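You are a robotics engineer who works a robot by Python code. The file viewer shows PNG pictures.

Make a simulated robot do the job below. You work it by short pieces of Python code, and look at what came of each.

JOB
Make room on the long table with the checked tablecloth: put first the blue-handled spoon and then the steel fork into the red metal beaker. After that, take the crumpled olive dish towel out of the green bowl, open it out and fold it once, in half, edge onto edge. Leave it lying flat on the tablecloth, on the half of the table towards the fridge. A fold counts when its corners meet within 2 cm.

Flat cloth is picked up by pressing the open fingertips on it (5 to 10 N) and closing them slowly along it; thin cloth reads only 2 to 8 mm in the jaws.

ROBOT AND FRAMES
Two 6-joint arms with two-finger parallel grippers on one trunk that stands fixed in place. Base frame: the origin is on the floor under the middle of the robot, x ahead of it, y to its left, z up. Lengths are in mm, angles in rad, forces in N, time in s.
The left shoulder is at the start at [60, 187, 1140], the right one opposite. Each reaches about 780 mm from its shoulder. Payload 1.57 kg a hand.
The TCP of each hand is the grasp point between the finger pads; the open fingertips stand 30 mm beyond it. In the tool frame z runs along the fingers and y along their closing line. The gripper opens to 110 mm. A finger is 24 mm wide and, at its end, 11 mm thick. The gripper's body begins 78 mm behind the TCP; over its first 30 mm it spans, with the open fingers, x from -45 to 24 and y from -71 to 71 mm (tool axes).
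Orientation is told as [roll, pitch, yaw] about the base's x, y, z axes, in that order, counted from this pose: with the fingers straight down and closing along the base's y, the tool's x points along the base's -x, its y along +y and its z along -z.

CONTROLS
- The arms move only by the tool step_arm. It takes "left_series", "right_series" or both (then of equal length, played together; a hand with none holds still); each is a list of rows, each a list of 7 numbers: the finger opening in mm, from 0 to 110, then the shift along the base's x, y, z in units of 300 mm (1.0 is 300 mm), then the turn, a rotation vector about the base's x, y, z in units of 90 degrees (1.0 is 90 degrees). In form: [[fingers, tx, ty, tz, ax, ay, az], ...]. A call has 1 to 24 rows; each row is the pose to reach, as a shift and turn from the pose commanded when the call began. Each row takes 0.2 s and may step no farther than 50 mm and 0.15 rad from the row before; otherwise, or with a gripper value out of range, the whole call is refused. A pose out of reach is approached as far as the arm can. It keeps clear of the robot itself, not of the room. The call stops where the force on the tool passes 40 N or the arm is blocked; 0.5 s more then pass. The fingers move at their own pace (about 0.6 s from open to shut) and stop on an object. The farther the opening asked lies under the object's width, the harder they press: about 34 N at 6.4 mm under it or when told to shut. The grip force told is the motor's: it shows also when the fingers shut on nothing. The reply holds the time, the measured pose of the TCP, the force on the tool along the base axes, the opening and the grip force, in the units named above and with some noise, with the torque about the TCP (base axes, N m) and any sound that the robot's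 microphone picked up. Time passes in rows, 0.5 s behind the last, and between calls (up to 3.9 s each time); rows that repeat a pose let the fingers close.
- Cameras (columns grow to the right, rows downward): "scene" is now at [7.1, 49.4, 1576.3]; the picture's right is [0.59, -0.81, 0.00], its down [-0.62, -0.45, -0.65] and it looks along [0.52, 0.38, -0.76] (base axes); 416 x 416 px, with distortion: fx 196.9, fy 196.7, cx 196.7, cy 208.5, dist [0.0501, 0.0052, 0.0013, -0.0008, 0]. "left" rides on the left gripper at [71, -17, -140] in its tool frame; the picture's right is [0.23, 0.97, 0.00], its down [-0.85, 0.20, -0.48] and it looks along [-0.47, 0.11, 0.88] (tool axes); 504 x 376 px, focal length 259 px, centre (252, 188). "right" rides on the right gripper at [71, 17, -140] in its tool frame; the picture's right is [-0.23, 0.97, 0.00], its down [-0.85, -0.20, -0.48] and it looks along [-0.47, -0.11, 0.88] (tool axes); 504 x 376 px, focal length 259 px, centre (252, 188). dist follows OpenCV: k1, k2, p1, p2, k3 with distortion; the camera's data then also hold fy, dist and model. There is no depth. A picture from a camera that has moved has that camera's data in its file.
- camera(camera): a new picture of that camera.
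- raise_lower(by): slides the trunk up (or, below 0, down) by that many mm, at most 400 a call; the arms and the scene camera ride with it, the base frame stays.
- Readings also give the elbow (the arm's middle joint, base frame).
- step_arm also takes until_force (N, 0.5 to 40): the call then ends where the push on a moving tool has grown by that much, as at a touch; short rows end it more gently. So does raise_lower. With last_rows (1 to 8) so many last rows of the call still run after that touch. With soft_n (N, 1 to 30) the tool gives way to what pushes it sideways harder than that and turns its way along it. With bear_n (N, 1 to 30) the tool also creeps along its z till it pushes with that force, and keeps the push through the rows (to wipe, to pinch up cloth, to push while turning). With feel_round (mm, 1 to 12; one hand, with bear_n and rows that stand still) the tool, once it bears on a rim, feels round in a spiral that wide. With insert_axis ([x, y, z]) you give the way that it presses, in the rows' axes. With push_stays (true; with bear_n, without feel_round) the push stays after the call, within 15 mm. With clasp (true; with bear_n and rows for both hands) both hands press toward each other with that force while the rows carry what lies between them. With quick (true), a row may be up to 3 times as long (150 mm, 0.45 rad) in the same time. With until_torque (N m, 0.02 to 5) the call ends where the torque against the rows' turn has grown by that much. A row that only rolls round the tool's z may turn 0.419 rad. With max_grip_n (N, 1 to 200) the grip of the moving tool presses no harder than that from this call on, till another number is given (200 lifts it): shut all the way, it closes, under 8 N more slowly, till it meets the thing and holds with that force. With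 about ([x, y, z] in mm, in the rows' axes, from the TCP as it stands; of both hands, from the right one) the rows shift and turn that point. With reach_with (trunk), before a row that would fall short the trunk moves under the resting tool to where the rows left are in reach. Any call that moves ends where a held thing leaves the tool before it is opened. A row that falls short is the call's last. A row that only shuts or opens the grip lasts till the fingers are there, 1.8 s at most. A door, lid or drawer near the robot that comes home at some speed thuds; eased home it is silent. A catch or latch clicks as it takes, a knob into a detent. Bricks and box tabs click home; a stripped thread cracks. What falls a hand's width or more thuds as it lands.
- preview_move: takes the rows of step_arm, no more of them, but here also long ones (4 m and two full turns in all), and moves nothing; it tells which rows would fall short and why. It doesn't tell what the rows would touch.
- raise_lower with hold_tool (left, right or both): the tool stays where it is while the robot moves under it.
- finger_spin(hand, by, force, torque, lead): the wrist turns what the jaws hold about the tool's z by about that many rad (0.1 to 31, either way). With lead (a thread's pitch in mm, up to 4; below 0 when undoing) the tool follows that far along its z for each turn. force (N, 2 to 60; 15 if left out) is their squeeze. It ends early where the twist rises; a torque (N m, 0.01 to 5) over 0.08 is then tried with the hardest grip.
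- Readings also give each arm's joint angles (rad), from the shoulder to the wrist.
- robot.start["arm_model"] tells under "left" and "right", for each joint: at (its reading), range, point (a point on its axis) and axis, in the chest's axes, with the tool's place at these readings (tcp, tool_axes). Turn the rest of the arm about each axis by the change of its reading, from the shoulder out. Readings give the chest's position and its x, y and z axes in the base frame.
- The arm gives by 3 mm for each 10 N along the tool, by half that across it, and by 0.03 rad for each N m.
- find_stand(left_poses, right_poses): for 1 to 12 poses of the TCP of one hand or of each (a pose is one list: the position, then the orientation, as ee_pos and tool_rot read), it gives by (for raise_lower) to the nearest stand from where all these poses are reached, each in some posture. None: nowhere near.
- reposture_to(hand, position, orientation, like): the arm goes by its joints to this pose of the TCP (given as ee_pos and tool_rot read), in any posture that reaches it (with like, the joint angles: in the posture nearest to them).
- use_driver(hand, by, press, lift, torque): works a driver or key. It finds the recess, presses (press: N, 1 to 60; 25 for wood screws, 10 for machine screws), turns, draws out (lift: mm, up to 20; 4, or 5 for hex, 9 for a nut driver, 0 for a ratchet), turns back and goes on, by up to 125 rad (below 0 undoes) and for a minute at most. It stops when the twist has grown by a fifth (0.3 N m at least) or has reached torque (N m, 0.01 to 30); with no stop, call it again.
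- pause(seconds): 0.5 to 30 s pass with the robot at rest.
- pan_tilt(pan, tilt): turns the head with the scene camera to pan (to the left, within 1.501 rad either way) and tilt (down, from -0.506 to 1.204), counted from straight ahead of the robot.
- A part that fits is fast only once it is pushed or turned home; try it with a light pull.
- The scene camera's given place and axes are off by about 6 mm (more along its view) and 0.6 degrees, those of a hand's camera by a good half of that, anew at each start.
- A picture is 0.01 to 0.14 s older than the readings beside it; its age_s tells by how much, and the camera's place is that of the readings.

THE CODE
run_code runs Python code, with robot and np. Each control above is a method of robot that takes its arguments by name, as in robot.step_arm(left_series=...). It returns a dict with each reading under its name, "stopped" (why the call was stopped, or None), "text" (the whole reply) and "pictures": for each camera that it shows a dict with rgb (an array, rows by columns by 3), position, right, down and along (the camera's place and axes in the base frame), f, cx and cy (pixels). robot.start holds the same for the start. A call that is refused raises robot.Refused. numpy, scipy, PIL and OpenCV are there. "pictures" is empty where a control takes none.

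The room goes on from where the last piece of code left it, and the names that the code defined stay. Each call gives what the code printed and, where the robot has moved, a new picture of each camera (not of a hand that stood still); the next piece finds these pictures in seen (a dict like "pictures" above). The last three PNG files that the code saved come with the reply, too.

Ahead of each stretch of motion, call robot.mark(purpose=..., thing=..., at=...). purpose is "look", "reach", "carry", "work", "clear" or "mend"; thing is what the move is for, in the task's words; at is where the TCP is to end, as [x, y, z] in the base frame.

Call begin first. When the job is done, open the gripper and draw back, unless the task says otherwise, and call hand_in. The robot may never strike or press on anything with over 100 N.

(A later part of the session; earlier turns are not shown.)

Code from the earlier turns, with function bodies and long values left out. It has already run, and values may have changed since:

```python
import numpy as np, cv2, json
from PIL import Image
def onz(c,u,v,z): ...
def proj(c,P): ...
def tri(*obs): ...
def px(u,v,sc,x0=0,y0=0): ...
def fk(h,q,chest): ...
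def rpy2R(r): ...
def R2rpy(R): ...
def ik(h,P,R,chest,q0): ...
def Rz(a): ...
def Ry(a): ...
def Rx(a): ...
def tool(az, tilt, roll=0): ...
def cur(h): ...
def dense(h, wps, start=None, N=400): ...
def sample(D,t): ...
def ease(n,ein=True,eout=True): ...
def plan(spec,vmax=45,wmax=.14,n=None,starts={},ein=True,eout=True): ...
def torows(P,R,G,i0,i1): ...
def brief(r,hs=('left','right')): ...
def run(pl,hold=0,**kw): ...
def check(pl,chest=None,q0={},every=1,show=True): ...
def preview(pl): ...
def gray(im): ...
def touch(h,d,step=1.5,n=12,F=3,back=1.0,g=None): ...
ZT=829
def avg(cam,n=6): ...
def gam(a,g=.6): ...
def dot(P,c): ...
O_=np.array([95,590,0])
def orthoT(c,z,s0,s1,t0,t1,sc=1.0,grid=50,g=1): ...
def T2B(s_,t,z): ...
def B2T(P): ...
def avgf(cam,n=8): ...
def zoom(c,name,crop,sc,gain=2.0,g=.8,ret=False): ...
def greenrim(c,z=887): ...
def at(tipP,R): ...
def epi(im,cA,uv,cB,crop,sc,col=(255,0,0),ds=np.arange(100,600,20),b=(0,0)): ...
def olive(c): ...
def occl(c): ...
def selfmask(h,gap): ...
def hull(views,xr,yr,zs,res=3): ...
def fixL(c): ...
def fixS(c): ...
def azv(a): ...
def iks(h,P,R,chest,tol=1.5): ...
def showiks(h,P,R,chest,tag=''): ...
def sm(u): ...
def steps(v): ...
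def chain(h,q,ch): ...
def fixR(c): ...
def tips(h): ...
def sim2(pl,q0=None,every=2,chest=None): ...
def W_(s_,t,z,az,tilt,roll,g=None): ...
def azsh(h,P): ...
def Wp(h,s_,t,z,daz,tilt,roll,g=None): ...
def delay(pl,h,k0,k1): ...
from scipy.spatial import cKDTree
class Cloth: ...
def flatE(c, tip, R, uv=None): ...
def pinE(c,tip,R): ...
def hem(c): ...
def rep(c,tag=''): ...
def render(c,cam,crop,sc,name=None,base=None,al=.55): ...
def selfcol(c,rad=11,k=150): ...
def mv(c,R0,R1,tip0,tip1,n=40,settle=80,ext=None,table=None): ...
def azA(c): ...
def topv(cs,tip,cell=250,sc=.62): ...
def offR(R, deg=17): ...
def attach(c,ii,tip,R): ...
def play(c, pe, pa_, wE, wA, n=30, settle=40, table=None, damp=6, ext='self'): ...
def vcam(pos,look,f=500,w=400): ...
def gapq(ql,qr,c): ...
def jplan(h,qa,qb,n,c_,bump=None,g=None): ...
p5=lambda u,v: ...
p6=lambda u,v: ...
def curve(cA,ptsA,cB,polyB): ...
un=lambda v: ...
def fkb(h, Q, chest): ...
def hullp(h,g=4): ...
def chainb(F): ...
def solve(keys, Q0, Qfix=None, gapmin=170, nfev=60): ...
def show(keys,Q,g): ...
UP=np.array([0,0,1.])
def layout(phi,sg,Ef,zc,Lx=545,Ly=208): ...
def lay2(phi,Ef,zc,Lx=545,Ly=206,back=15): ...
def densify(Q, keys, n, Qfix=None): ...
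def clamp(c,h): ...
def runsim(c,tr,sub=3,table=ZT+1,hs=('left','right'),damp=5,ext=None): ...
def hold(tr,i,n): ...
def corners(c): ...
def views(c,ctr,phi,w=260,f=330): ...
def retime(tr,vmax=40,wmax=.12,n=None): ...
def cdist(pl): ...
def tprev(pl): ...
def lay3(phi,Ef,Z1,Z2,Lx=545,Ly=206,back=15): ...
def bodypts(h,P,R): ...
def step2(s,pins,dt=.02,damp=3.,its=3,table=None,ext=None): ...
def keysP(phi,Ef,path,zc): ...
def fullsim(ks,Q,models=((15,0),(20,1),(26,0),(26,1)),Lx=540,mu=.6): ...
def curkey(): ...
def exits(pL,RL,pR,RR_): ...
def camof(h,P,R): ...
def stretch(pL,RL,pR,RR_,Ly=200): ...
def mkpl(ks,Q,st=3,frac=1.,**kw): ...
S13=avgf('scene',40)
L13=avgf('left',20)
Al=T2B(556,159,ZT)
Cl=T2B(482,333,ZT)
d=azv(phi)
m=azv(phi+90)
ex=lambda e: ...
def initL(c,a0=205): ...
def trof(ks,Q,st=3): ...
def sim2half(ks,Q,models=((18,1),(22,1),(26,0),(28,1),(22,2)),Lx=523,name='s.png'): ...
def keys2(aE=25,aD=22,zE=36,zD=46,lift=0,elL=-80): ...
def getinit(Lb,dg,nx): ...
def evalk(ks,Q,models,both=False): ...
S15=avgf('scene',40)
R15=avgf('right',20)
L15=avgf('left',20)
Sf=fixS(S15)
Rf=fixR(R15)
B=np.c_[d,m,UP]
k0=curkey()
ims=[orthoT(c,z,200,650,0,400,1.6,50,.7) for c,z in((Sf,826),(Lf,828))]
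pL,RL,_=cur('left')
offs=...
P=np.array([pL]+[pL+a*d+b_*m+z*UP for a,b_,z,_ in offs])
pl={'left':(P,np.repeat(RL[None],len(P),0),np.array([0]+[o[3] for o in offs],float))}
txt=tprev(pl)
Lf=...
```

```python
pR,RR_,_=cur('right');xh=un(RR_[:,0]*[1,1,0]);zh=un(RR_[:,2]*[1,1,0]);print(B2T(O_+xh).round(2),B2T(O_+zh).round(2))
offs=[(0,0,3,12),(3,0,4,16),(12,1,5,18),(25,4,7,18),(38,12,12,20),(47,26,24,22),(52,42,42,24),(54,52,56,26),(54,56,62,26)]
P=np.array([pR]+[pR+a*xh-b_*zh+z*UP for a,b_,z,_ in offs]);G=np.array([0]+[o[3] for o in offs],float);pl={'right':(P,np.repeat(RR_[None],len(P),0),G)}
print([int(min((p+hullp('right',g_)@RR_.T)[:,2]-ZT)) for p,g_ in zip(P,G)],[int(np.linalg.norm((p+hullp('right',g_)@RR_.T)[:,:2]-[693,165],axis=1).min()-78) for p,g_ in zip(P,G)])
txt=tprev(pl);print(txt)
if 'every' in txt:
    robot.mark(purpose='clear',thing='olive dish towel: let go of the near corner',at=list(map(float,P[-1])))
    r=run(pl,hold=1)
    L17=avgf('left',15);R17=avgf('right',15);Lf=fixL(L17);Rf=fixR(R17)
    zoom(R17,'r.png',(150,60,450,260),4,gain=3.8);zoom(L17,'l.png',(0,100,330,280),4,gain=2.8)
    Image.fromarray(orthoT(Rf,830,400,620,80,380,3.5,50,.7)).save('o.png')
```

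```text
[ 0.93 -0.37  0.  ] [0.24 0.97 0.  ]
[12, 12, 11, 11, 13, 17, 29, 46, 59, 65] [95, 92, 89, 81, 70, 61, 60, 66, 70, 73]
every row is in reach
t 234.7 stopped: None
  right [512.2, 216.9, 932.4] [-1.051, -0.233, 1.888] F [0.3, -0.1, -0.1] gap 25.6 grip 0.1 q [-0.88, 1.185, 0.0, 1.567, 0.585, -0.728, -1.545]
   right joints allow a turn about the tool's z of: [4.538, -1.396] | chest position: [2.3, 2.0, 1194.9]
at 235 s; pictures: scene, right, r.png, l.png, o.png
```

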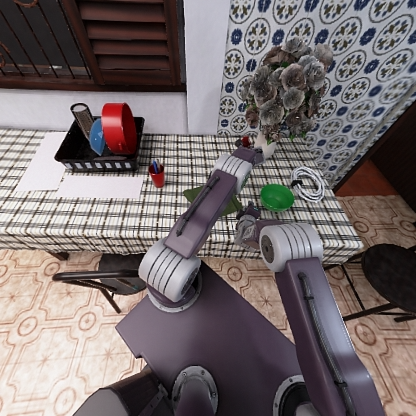

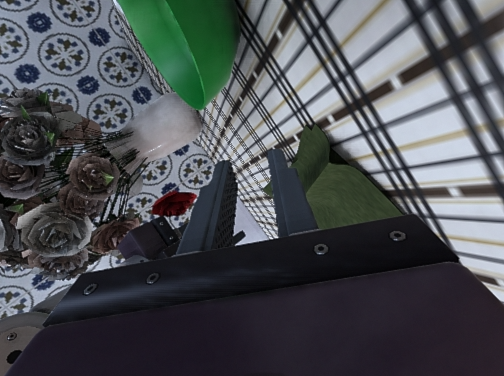

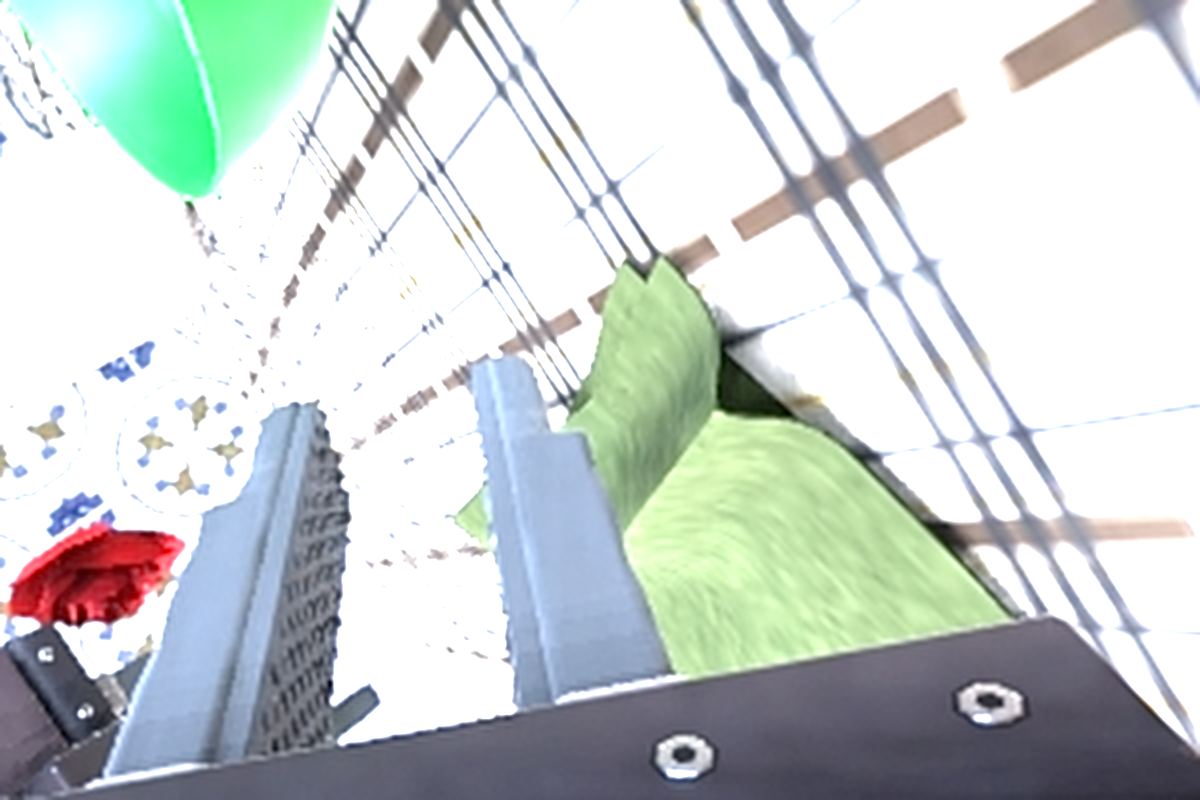

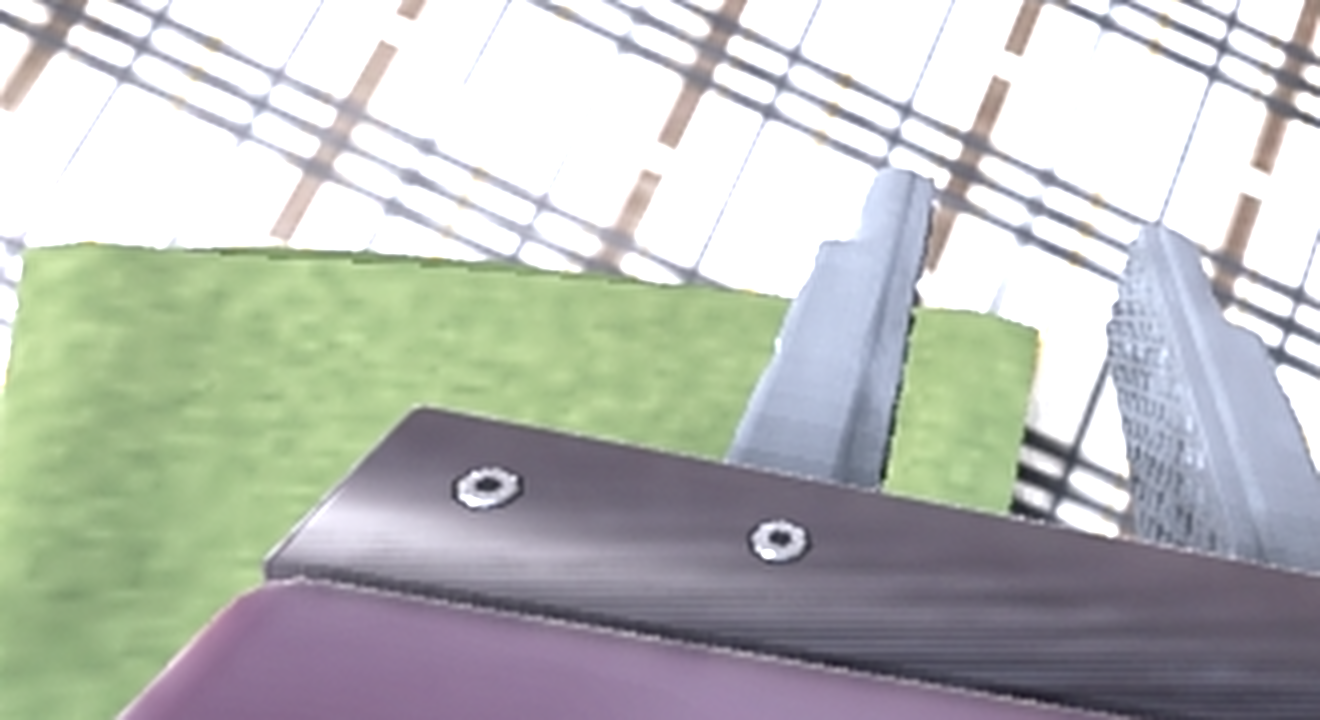

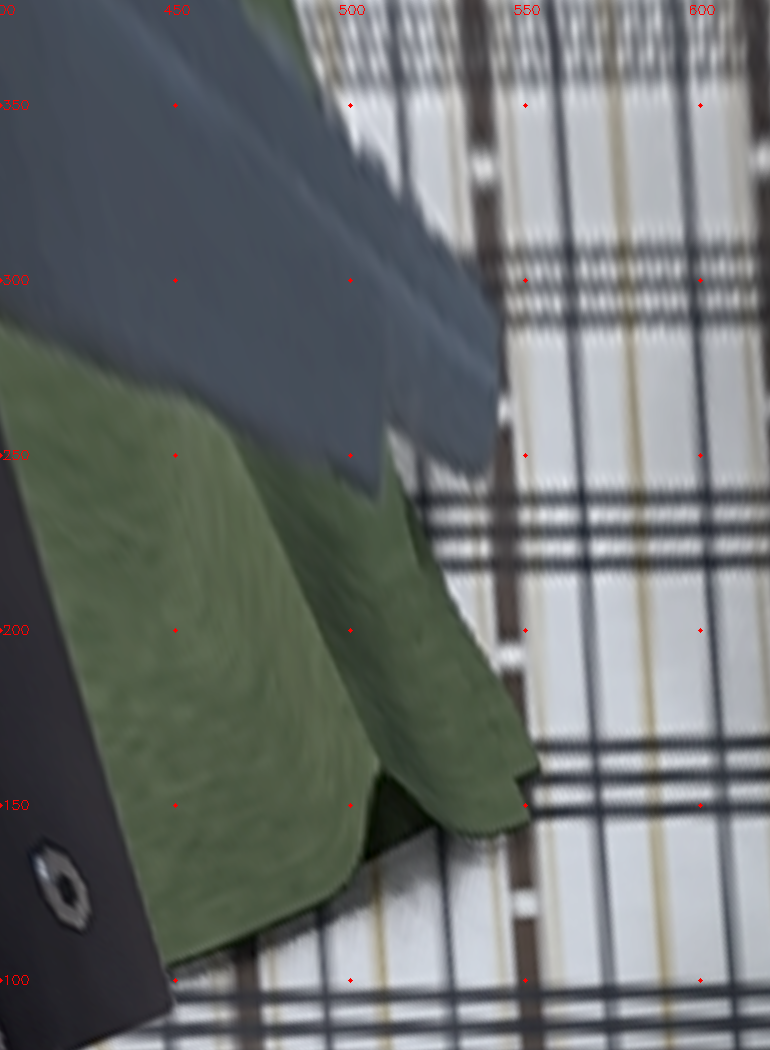

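```python
pL,RL,_=cur('left');print(B2T(tips('left')).round(),B2T(tips('right')).round())
Rn=Rz(-10)@RL
pl=plan({'left':[(at(T2B(462,135,1000),Rn),Rn,50)]},vmax=35,wmax=.1);q=sim2(pl,every=2);txt=tprev(pl);print(txt)
if 'every' in txt:
    robot.mark(purpose='clear',thing='olive dish towel: draw back and check the fold',at=list(map(float,pl['left'][0][-1])))
    r=run(pl,hold=1)
    L18=avgf('left',20);Lf=fixL(L18);zoom(L18,'l.png',(0,0,504,300),2.6,gain=2.6)
    Image.fromarray(orthoT(Lf,830,220,620,20,400,3,50,.7)).save('o.png')
```

```text
[482. 326. 935.] [561. 104. 918.]
0 L [482. 326. 935.] [ 0.18  1.27  0.85 -0.83  0.7  -1.81] 0 | R [558. 103. 922.] [-0.88  1.18  1.57  0.58 -0.73 -1.54] 0 | sep 236 gap 152
2 L [479. 294. 947.] [ 0.16  1.09  1.2  -1.    0.59 -1.6 ] 0 | R [558. 103. 922.] [-0.88  1.18  1.57  0.58 -0.73 -1.54] 0 | sep 208 gap 158
4 L [472. 231. 968.] [ 0.12  0.86  1.64 -1.31  0.5  -1.25] 0 | R [558. 103. 922.] [-0.88  1.18  1.57  0.58 -0.73 -1.54] 0 | sep 161 gap 168
6 L [465. 168. 989.] [ 0.05  0.66  1.97 -1.56  0.49 -0.96] 0 | R [558. 103. 922.] [-0.88  1.18  1.57  0.58 -0.73 -1.54] 0 | sep 131 gap 141
8 L [ 462.  135. 1000.] [ 0.01  0.56  2.12 -1.64  0.49 -0.85] 0 | R [558. 103. 922.] [-0.88  1.18  1.57  0.58 -0.73 -1.54] 0 | sep 128 gap 133
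every row is in reach
t 237.5 stopped: None
  left [481.5, 308.3, 1021.7] [-0.067, 0.691, -2.389] F [0.4, -0.3, -0.2] gap 49.9 grip 0.1 q [0.009, 0.553, 0.0, 2.135, -1.663, 0.503, -0.829]
   left joints allow a turn about the tool's z of: [2.094, -3.84] | chest position: [1.4, 2.3, 1196.2]
at 237 s; pictures: scene, left, l.png, o.png
```

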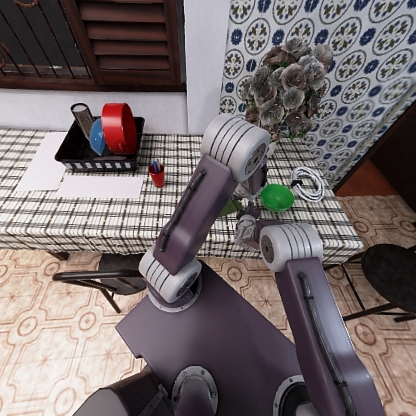

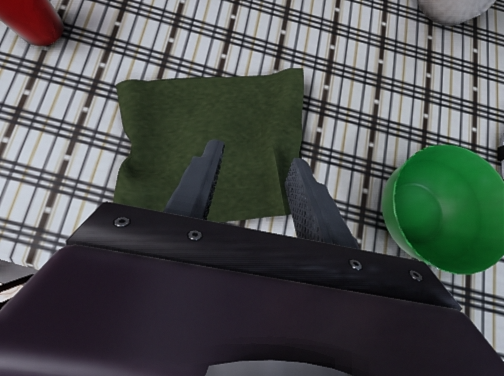

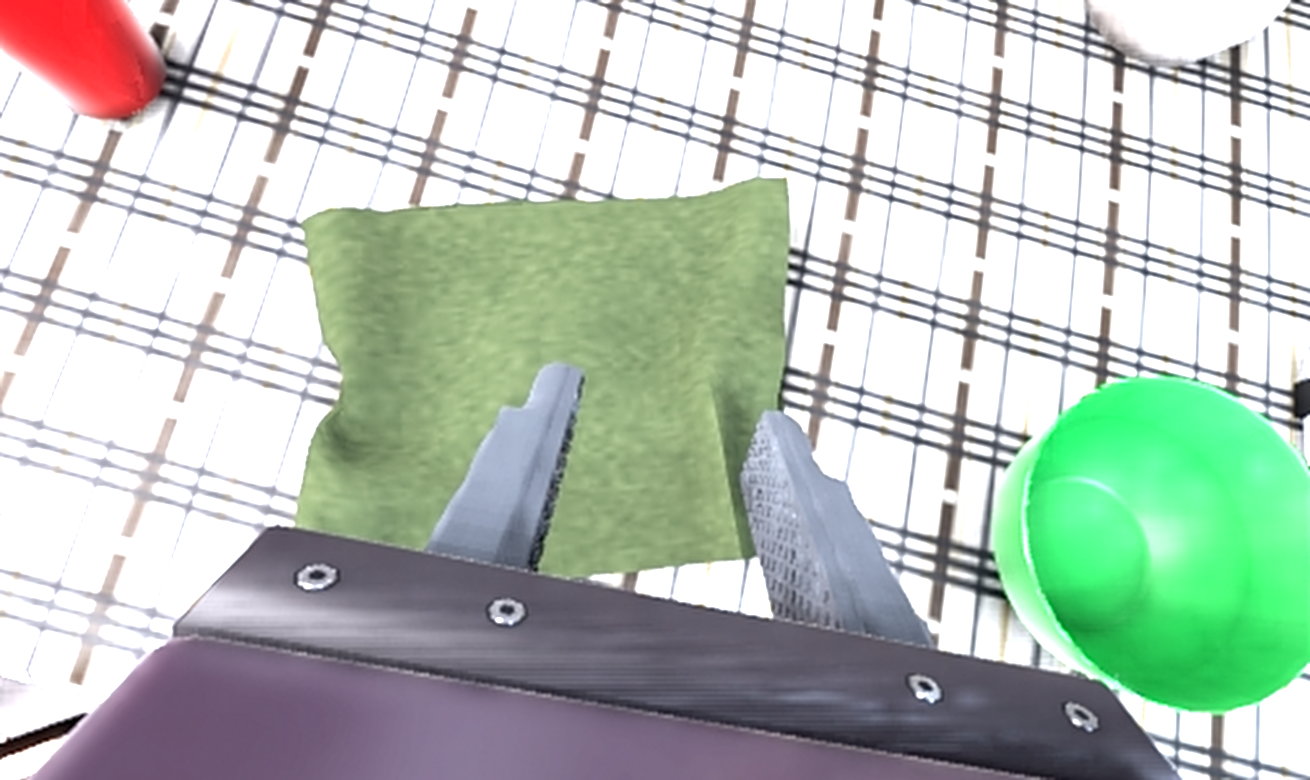

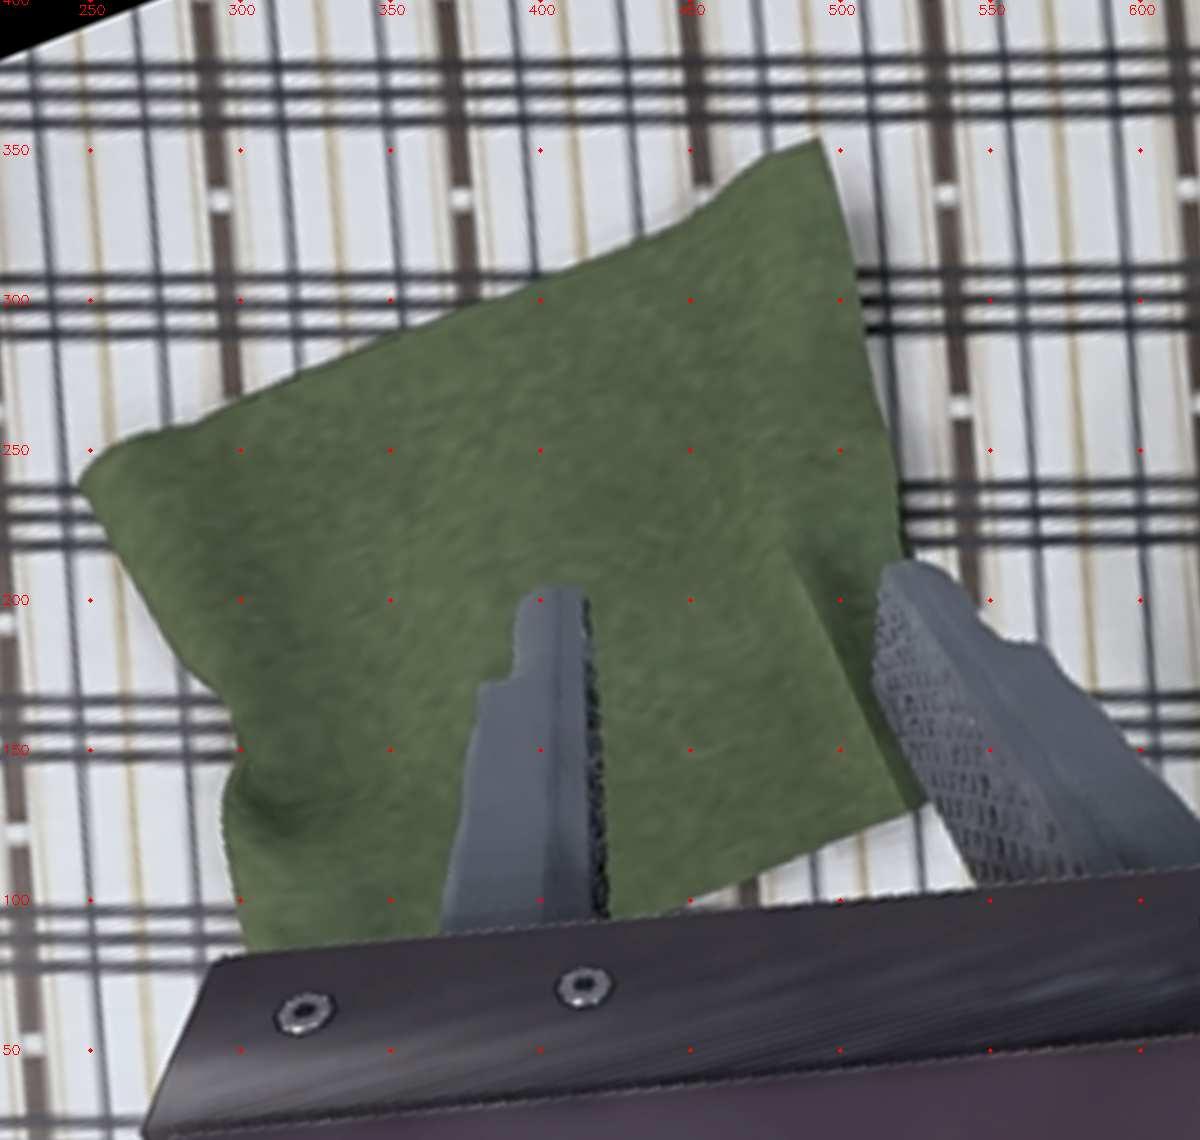

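```python
La=fixL(L17);Lb=fixL(L18);Rf=fixR(R17);S18=avgf('scene',20);R18=avgf('right',15)
pa_=lambda u,v:px(u,v,4,0,100);pb_=lambda u,v:px(u,v,2.6,0,0);pr_=lambda u,v:px(u,v,4,150,60)
for nm,obs in [('D',((La,*pa_(1040,329)),(Lb,*pb_(787,179)))),('D r',((La,*pa_(1040,329)),(Rf,*pr_(455,516)))),('D kink',((La,*pa_(992,316)),(Lb,*pb_(757,178)))),('fold far',((La,*pa_(24,250)),(Lb,*pb_(303,220)))),('arch',((Rf,*pr_(716,410)),(Lb,*pb_(742,557))))]:
    t_=tri(*obs);print(nm,B2T(t_[0]).round(),t_[1])
# table reference: white dot on the brown stripe
t_=tri((La,*pa_(664,160)),(Lb,*pb_(583,143)));print('table dot',B2T(t_[0]).round(),t_[1])
t_=tri((fixL(L13),465.7,221.3),(fixS(S13),*px(573,165,18,190,195)));print('C',B2T(t_[0]).round(),t_[1])
zoom(R18,'r.png',(245,110,400,235),8,gain=4.2,g=1.15)
zoom(L18,'l.png',(220,55,340,235),6,gain=3.6,g=1.25)
```

```text
D [492. 338. 848.] [0.7, 0.7]
D r [492. 336. 855.] [1.2, 1.2]
D kink [478. 338. 843.] [2.2, 2.2]
fold far [244. 242. 826.] [0.2, 0.2]
arch [519. 127. 850.] [0.1, 0.1]
table dot [373. 341. 822.] [1.2, 1.2]
C [470. 323. 856.] [0.3, 0.3]
at 237 s; pictures: r.png, l.png
```

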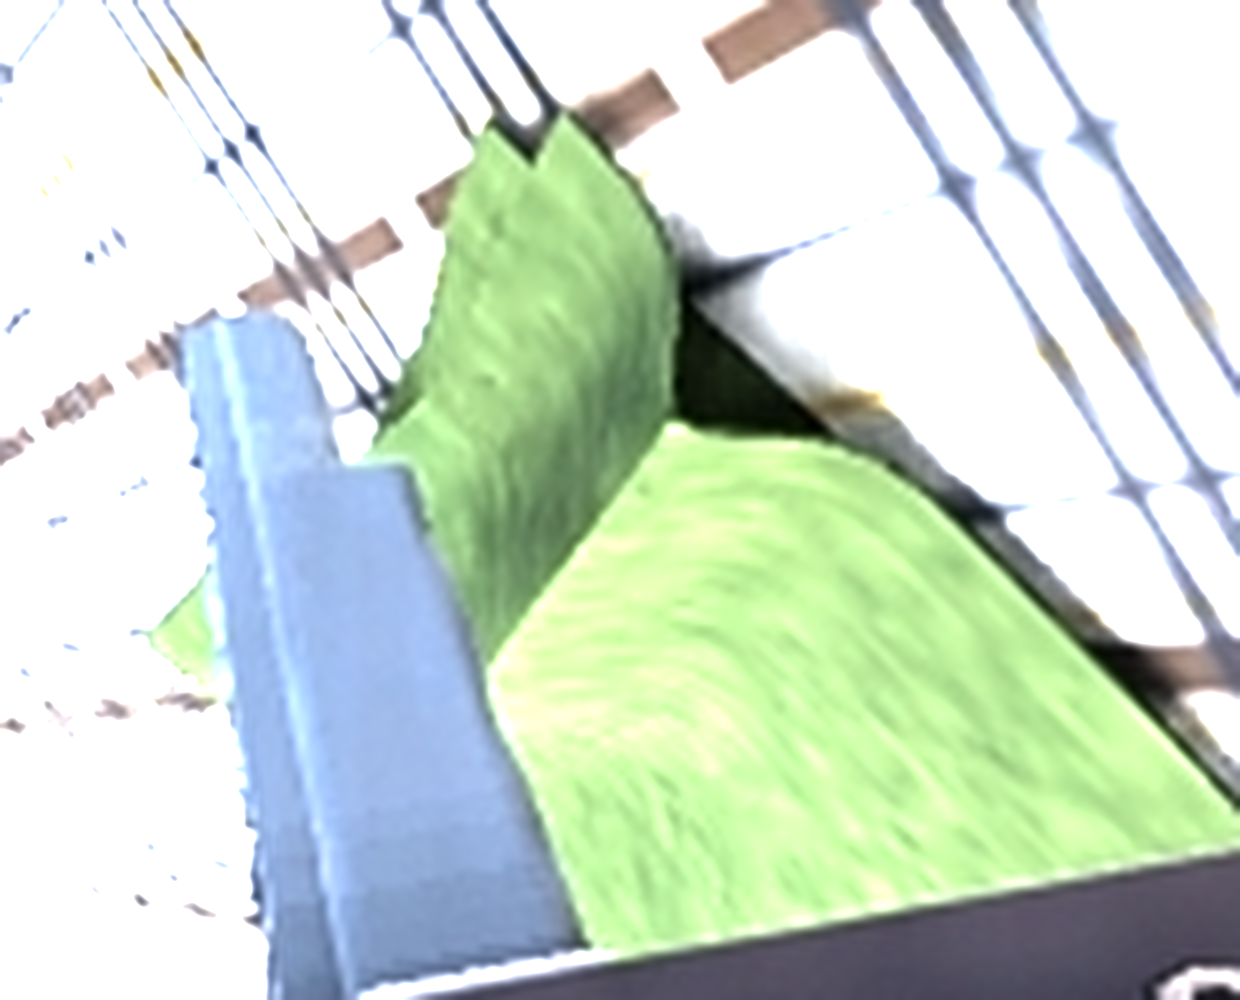

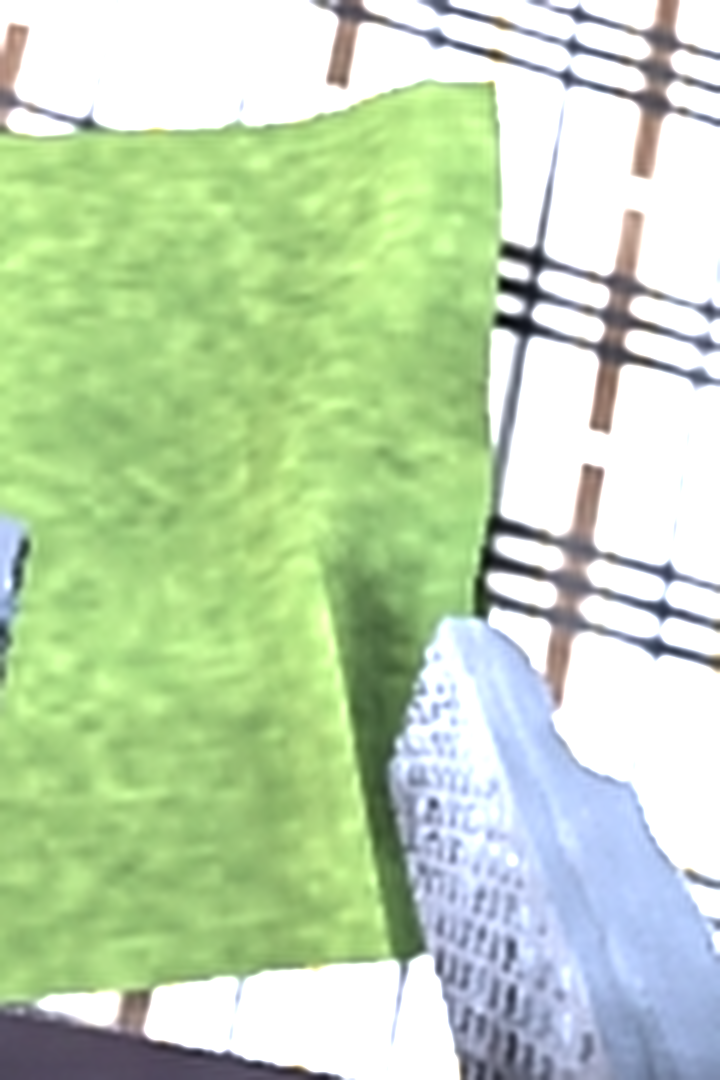

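```python
def pressP(s_,t,z,az=55,tilt=30):
    R=tool(az,tilt,180);return (T2B(s_,t,z)-R@[-12,0,30],R)
P1,R1=pressP(513,148,ZT+38)
pa=plan({'left':[(P1+[0,0,60]-20*azv(-29),R1,10),(P1,R1,2)]},n=9)
pb=plan({'right':[W_(630,50,935,42,60,70,26),W_(690,15,935,60,58,82,26)]},n=11)
pl={'left':delay(pa,'left',4,0),'right':delay(pb,'right',0,2)};q=sim2(pl,every=2)
print([int(np.linalg.norm(bodypts('left',pl['left'][0][i],pl['left'][1][i])[:,None]-bodypts('right',pl['right'][0][i],pl['right'][1][i])[None],axis=2).min()) for i in range(14)])
print([int(min(np.linalg.norm(p[:2]-[693,165])-78 if p[2]<910 else 999 for p in bodypts('right',P_,R_))) for P_,R_ in zip(*pl['right'][:2])])
c=camof('right',pl['right'][0][-1],pl['right'][1][-1]);print(B2T(c['position']).round(),[proj(c,T2B(*X))[0].round().tolist() for X in((555,160,830),(485,335,830),(250,240,830),(320,60,830))])
print(tprev(pl))
```

```text
0 L [461. 133. 999.] [ 0.01  0.56  2.13 -1.66  0.5  -0.83] 0 | R [561. 104. 918.] [-0.87  1.2   1.55  0.58 -0.72 -1.55] 0 | sep 131 gap 134
2 L [461. 133. 999.] [ 0.01  0.56  2.13 -1.66  0.5  -0.83] 0 | R [585.  85. 925.] [-0.77  1.12  1.72  0.29 -0.77 -1.38] 0 | sep 152 gap 157
4 L [461. 133. 999.] [ 0.01  0.56  2.13 -1.66  0.5  -0.83] 0 | R [623.  55. 934.] [-0.55  1.05  1.89 -0.17 -0.84 -1.19] 0 | sep 191 gap 203
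6 L [470. 139. 983.] [ 0.01  0.63  2.04 -1.52  0.48 -0.92] 0 | R [651.  36. 935.] [-0.38  1.04  1.91 -0.5  -0.86 -1.17] 0 | sep 214 gap 230
8 L [485. 148. 950.] [ 0.02  0.75  1.86 -1.25  0.46 -1.11] 0 | R [674.  21. 935.] [-0.24  1.04  1.86 -0.81 -0.85 -1.15] 0 | sep 228 gap 245
10 L [498. 154. 914.] [ 0.02  0.88  1.74 -1.16  0.46 -1.15] 0 | R [688.  15. 935.] [-0.16  1.06  1.77 -1.06 -0.83 -1.09] 0 | sep 236 gap 244
12 L [508. 158. 880.] [ 0.    1.    1.66 -1.22  0.45 -1.07] 0 | R [690.  15. 935.] [-0.15  1.06  1.75 -1.11 -0.83 -1.08] 0 | sep 237 gap 227
13 L [510. 158. 873.] [ 0.    1.02  1.64 -1.23  0.45 -1.06] 0 | R [690.  15. 935.] [-0.15  1.06  1.75 -1.11 -0.83 -1.08] 0 | sep 238 gap 223
[8, 17, 9, 37, 60, 76, 90, 105, 121, 135, 128, 119, 110, 106]
[195, 193, 999, 999, 999, 999, 999, 999, 999, 999, 999, 999, 999, 999]
[ 808. -111. 1002.] [[265.0, 154.0], [220.0, 145.0], [262.0, 232.0], [313.0, 268.0]]
every row is in reach
at 237 s; pictures: scene
```

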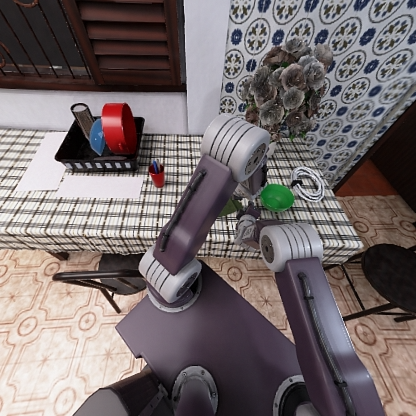

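```python
def boxpts(P,R):
    g=np.array([[x,y,z] for x in np.linspace(-45,24,8) for y in np.linspace(-71,71,15) for z in np.linspace(-108,-78,4)]+[[x,y,z] for x in np.linspace(-45,35,6) for y in np.linspace(-72,72,9) for z in (-125,-145)]+[[x,y,z] for x in(-12,12) for y in(-25,0,25) for z in np.linspace(-70,30,8)]);return P+g@R.T
def clr(pl):
    n=len(next(iter(pl.values()))[0]);o=[]
    for i in range(n):
        b_={h:boxpts(*((pl[h][0][i],pl[h][1][i]) if h in pl else cur(h)[:2])) for h in('left','right')};o.append(int(cKDTree(b_['left']).query(b_['right'])[0].min()))
    return o
bl_,br_=boxpts(*cur('left')[:2]),boxpts(*cur('right')[:2]);dd,ii=cKDTree(bl_).query(br_);j=dd.argmin();print(dd.min(),B2T(br_[j]).round(),B2T(bl_[ii[j]]).round());print(clr(pl))
pL,RL,_=cur('left');pR,RR_,_=cur('right');tv=lambda *a:T2B(*a)-T2B(0,0,0)
pa=plan({'left':[(pL+tv(-8,22,14),RL,44),(P1+[0,0,75]+tv(-25,12,0),R1,14),(P1,R1,2)]},n=14)
pb=plan({'right':[(pR+tv(12,-28,-10),RR_,26),W_(635,35,920,42,60,70,26),W_(690,15,935,57,50,82,26)]},n=12)
pl={'left':pa['left'],'right':delay(pb,'right',0,2)};print(clr(pl));q=sim2(pl,every=3);print(tprev(pl))
c=camof('right',pl['right'][0][-1],pl['right'][1][-1]);print(B2T(c['position']).round(),[proj(c,T2B(*X))[0].round().tolist() for X in((555,160,830),(485,335,830))])
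print([int(min((p+hullp('right',26)@R.T)[:,2]-ZT)) for p,R in zip(*pl['right'][:2])])
```

```text
3.9958732247555715 [ 527.   36. 1048.] [ 524.   35. 1050.]
[3, 5, 8, 35, 59, 73, 82, 91, 103, 111, 104, 95, 86, 82]
[3, 13, 37, 59, 80, 96, 102, 108, 114, 115, 115, 105, 94, 85, 81]
0 L [461. 133. 999.] [ 0.01  0.56  2.13 -1.66  0.5  -0.83] 0 | R [561. 104. 918.] [-0.87  1.2   1.55  0.58 -0.72 -1.55] 0 | sep 131 gap 134
3 L [ 455.  157. 1012.] [ 0.07  0.55  2.05 -1.53  0.47 -1.03] 0 | R [589.  64. 909.] [-0.77  1.15  1.8   0.28 -0.87 -1.35] 0 | sep 193 gap 197
6 L [474. 168. 978.] [ 0.07  0.7   1.84 -1.18  0.47 -1.27] 0 | R [643.  31. 922.] [-0.44  1.06  1.94 -0.36 -0.89 -1.19] 0 | sep 225 gap 245
9 L [490. 169. 933.] [ 0.06  0.84  1.71 -1.06  0.47 -1.3 ] 0 | R [677.  15. 930.] [-0.27  1.    1.87 -0.8  -0.73 -1.11] 0 | sep 243 gap 250
12 L [505. 162. 890.] [ 0.02  0.97  1.66 -1.19  0.45 -1.12] 0 | R [690.  15. 935.] [-0.21  0.98  1.76 -1.15 -0.63 -0.94] 0 | sep 241 gap 224
14 L [510. 158. 873.] [ 0.    1.02  1.64 -1.23  0.45 -1.06] 0 | R [690.  15. 935.] [-0.21  0.98  1.76 -1.15 -0.63 -0.94] 0 | sep 238 gap 212
every row is in reach
[ 798. -106. 1024.] [[252.0, 166.0], [203.0, 164.0]]
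[65, 61, 56, 57, 61, 66, 70, 73, 76, 80, 83, 85, 86, 86, 86]
at 237 s; pictures: scene
```

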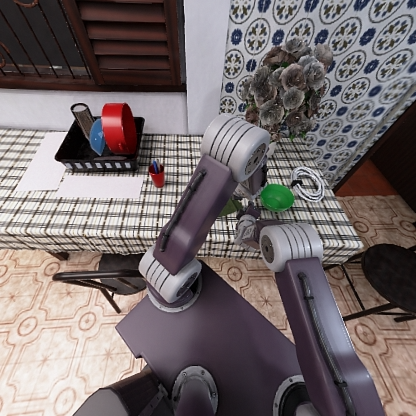

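```python
pb=plan({'right':[(pR+tv(12,-28,-10),RR_,26),W_(630,38,920,46,58,70,26),W_(672,25,935,68,50,82,26)]},n=12)
pl={'left':pa['left'],'right':delay(pb,'right',0,2)};print(clr(pl));txt=tprev(pl);print(txt)
c=camof('right',pl['right'][0][-1],pl['right'][1][-1]);print(B2T(c['position']).round(),[proj(c,T2B(*X))[0].round().tolist() for X in((555,160,830),(485,335,830))])
if 'every' in txt:
    robot.mark(purpose='reach',thing='olive dish towel: the arch in its upper layer',at=list(map(float,P1)))
    r=run(pl,hold=1)
    R19=avgf('right',20);L19=avgf('left',10);zoom(R19,'r.png',(150,70,330,200),7,gain=3.4);zoom(L19,'l.png',(100,30,400,260),4,gain=2.8)
```

```text
[3, 14, 39, 62, 80, 92, 96, 99, 104, 104, 97, 87, 75, 66, 61]
every row is in reach
[ 801.  -73. 1024.] [[242.0, 140.0], [186.0, 129.0]]
t 241.4 stopped: None
  left [538.2, 290.9, 899.1] [-0.003, 0.523, -2.185] F [0.4, 0.2, 0.0] gap 0.0 grip 26.2 q [0.007, 1.012, 0.0, 1.644, -1.222, 0.449, -1.072]
  right [537.7, 71.4, 955.8] [-0.871, -0.116, 2.662] F [-0.4, 0.0, 0.9] gap 25.6 grip 0.1 q [-0.206, 1.028, 0.0, 1.599, -1.482, -0.696, -0.73]
   left joints allow a turn about the tool's z of: [1.92, -4.014] | right joints allow a turn about the tool's z of: [3.665, -2.269] | chest position: [3.3, 1.4, 1194.8]
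at 241 s; pictures: scene, right, left, r.png, l.png
```

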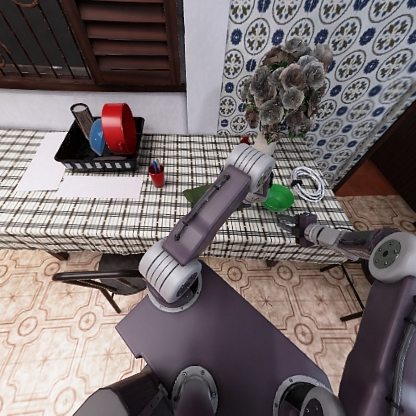

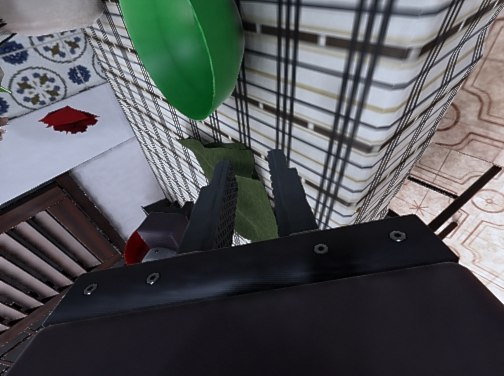

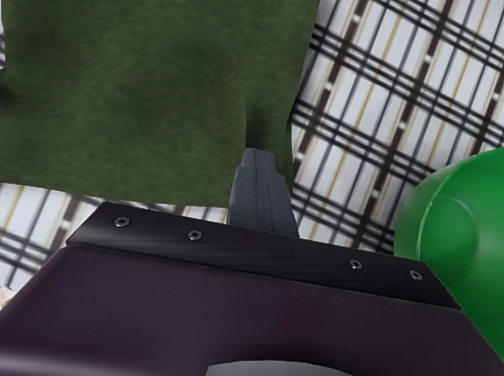

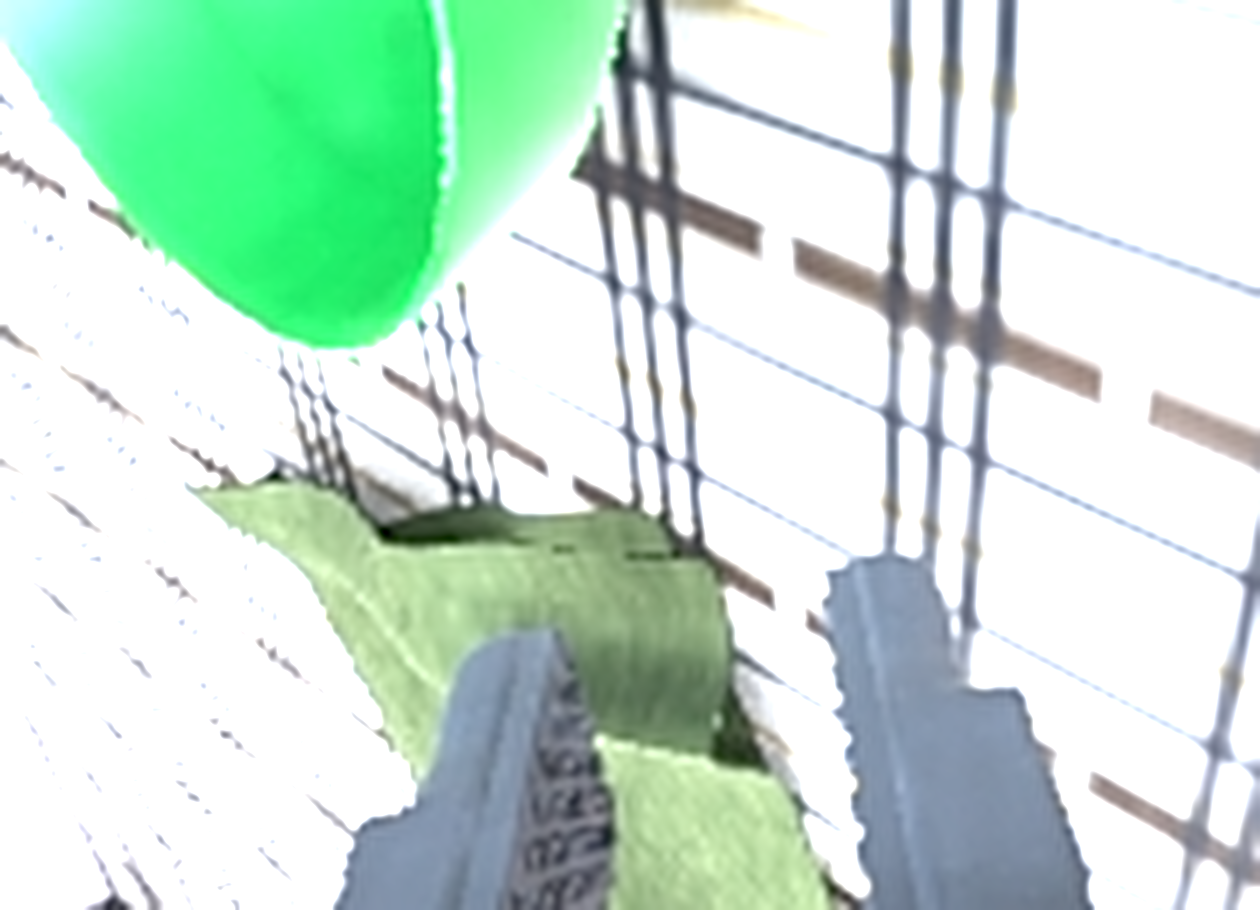

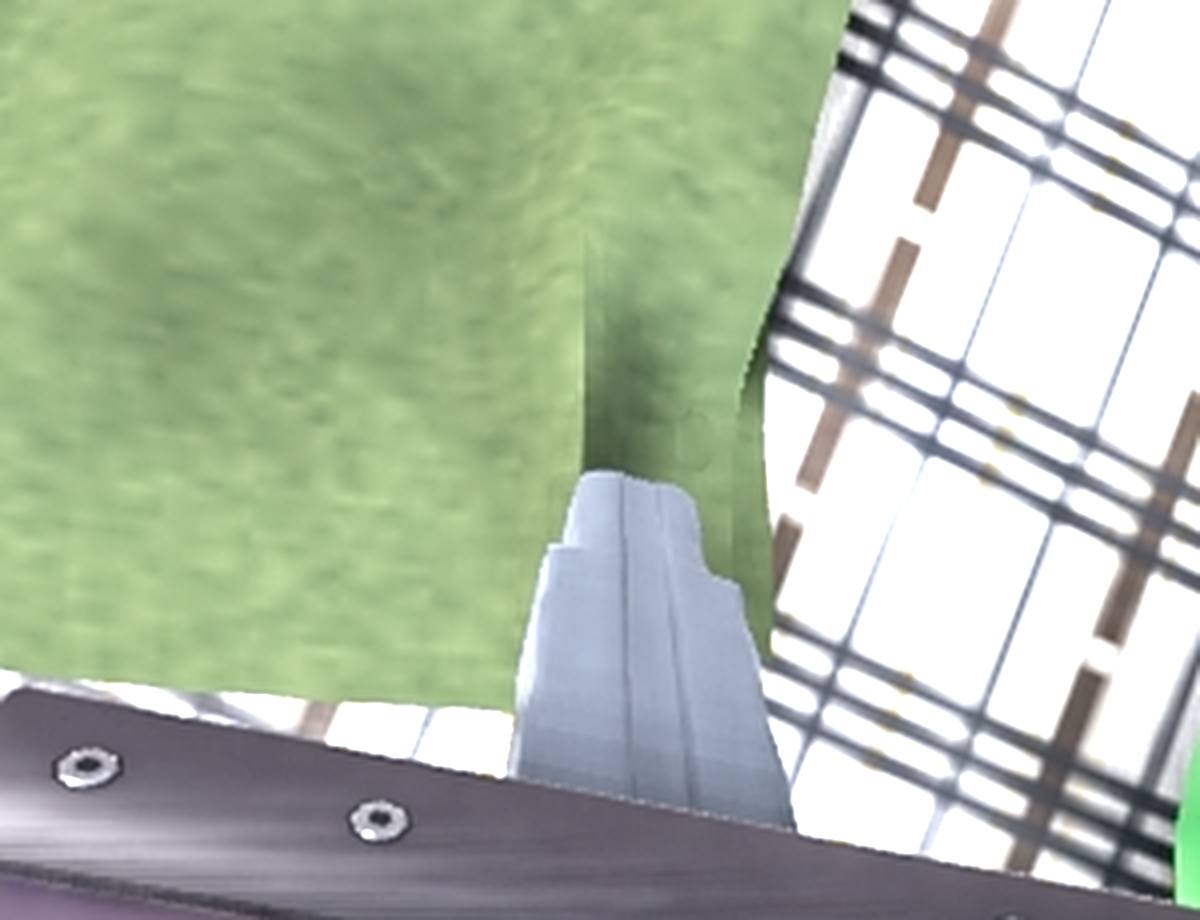

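```python
cL=fixL(avgf('left',10));cR=fixR(avgf('right',10));cS=fixS(avgf('scene',10))
zoom(cL,'a.png',(0,0,504,376),2,gain=1.6)
zoom(cR,'b.png',(130,50,350,220),5,gain=3.0)
Image.fromarray(orthoT(cS,ZT+3,150,800,-30,450,sc=1.5,grid=50,g=.7)).save('c.png')
print(cur('left'),tips('left'),B2T(tips('left')))
```

```text
(array([538.2, 290.9, 899.1]), array([[ 0.49926975,  0.81809252,  0.28540207],
       [ 0.70798877, -0.57508075,  0.40991955],
       [ 0.49948136, -0.00259897, -0.86632074]]), 0.0) [546.76206216 303.19758646 873.11037786] [510.33861438 160.89722323 873.11037786]
at 241 s; pictures: a.png, b.png, c.png
```

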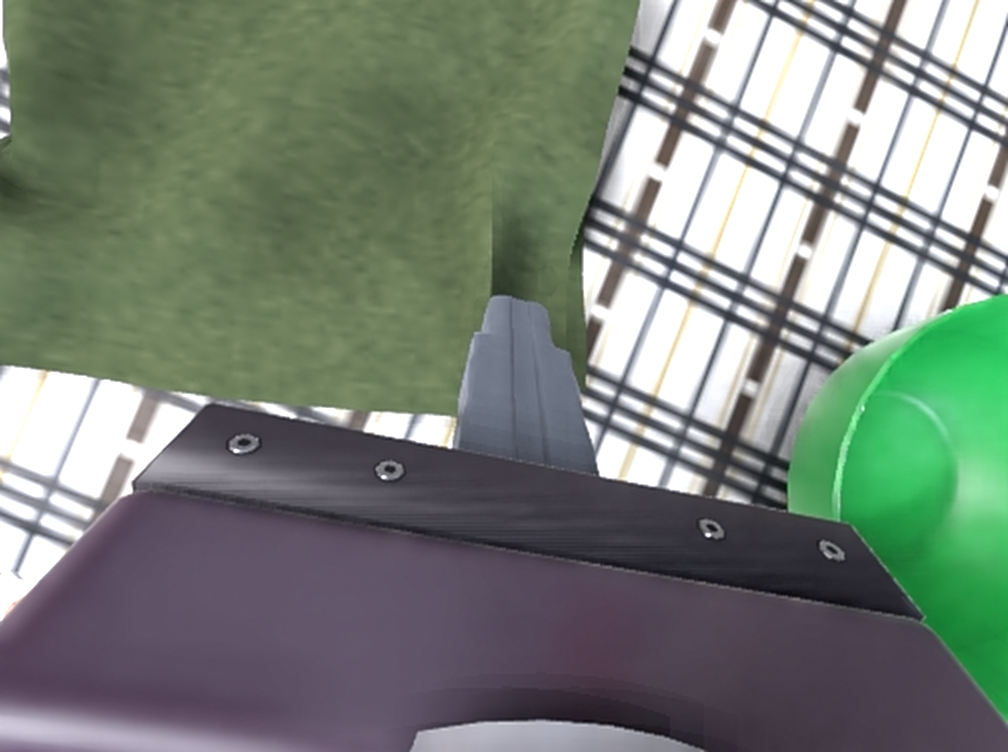

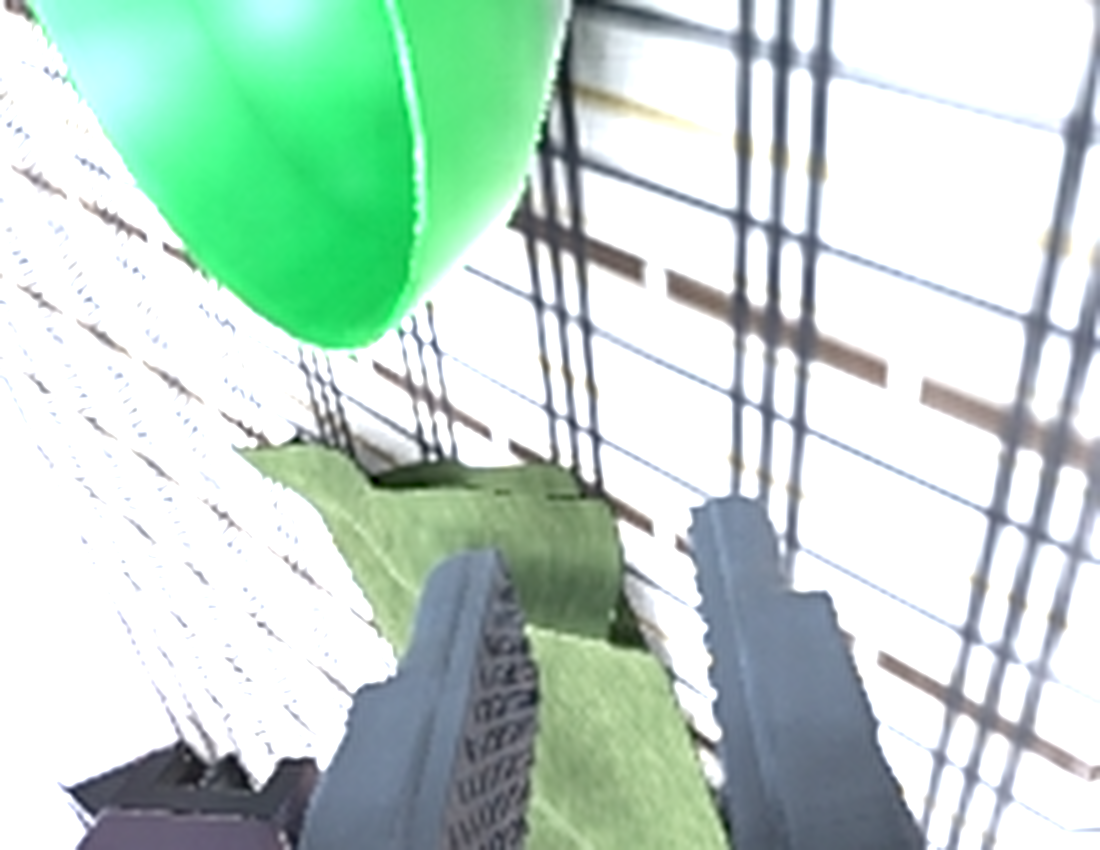

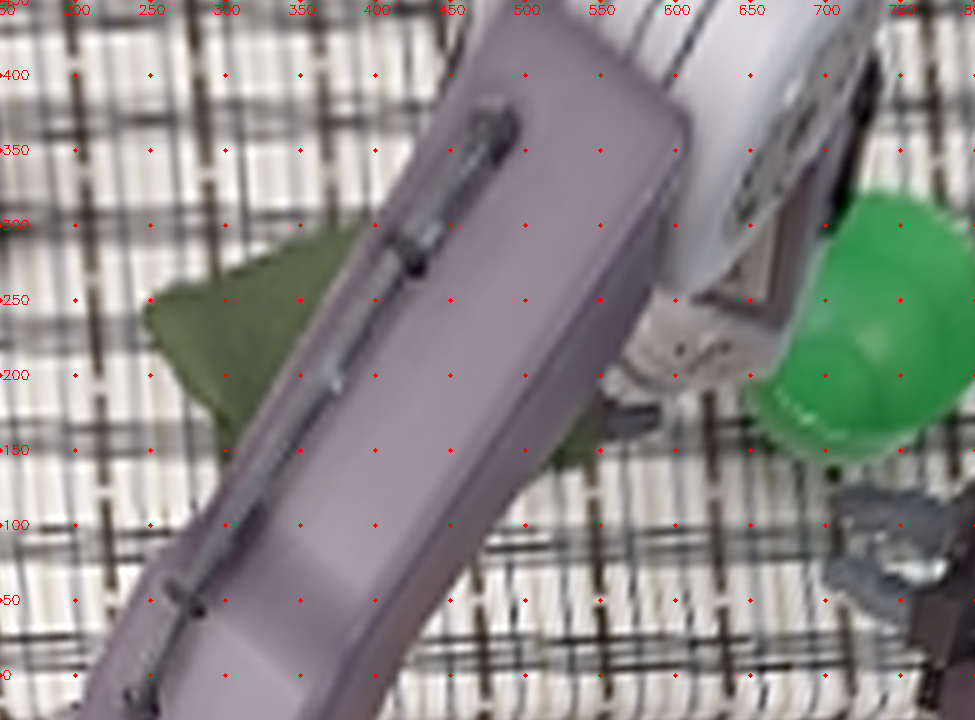

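```python
zoom(cL,'a.png',(200,40,330,220),6,gain=2.0)
P0,R0,_=cur('left')
low=P0+R0@[-12,0,30]
print('low',B2T(low), 'cam',B2T(cL['position']))
def dm(P): 
    v=np.array(P)-low;return round(float(v@d),1),round(float(v@m),1),round(float(P[2]-ZT),1)
for nm,(u,v),z in [('crest',(246,146),25),('crest2',(246,120),22),('crest3',(246,95),15),('upper edge',(285,135),6),('upper edge2',(286,170),6),('lower edge',(291,130),1),('lower edge2',(293,190),1),('near edge',(225,207),10),('near edge2',(150,196),6)]:
    P=onz(cL,u,v,ZT-4+z);print(nm,B2T(P).round(0),dm(P))
print('fingertip corners',[proj(cL,P0+R0@[x,y,30]).round(1) for x in(-12,12) for y in(-11,11)])
print('cam',dm(cL['position']))
```

```text
low [512.97959463 150.84258975 867.1166016 ] cam [ 502.4186  134.4128 1057.6   ]
crest [500. 175. 850.] (-3.5, 27.6, 21.0)
crest2 [490. 195. 847.] (-5.4, 49.4, 18.0)
crest3 [480. 216. 840.] (-7.1, 72.6, 11.0)
upper edge [526. 204. 831.] (31.4, 45.1, 2.0)
upper edge2 [541. 176. 831.] (35.2, 13.9, 2.0)
lower edge [530. 212. 826.] (37.6, 51.6, -3.0)
lower edge2 [556. 164. 826.] (44.5, -3.1, -3.0)
near edge [507. 123. 835.] (-15.5, -23.5, 6.0)
near edge2 [446. 104. 831.] (-78.9, -20.1, 2.0)
fingertip corners [array([[234.3, 176.4]]), array([[263.4, 182.5]]), array([[241. , 145.9]]), array([[271.8, 152.8]])]
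cam (-15.7, -11.6, 228.6)
at 241 s; pictures: a.png
```

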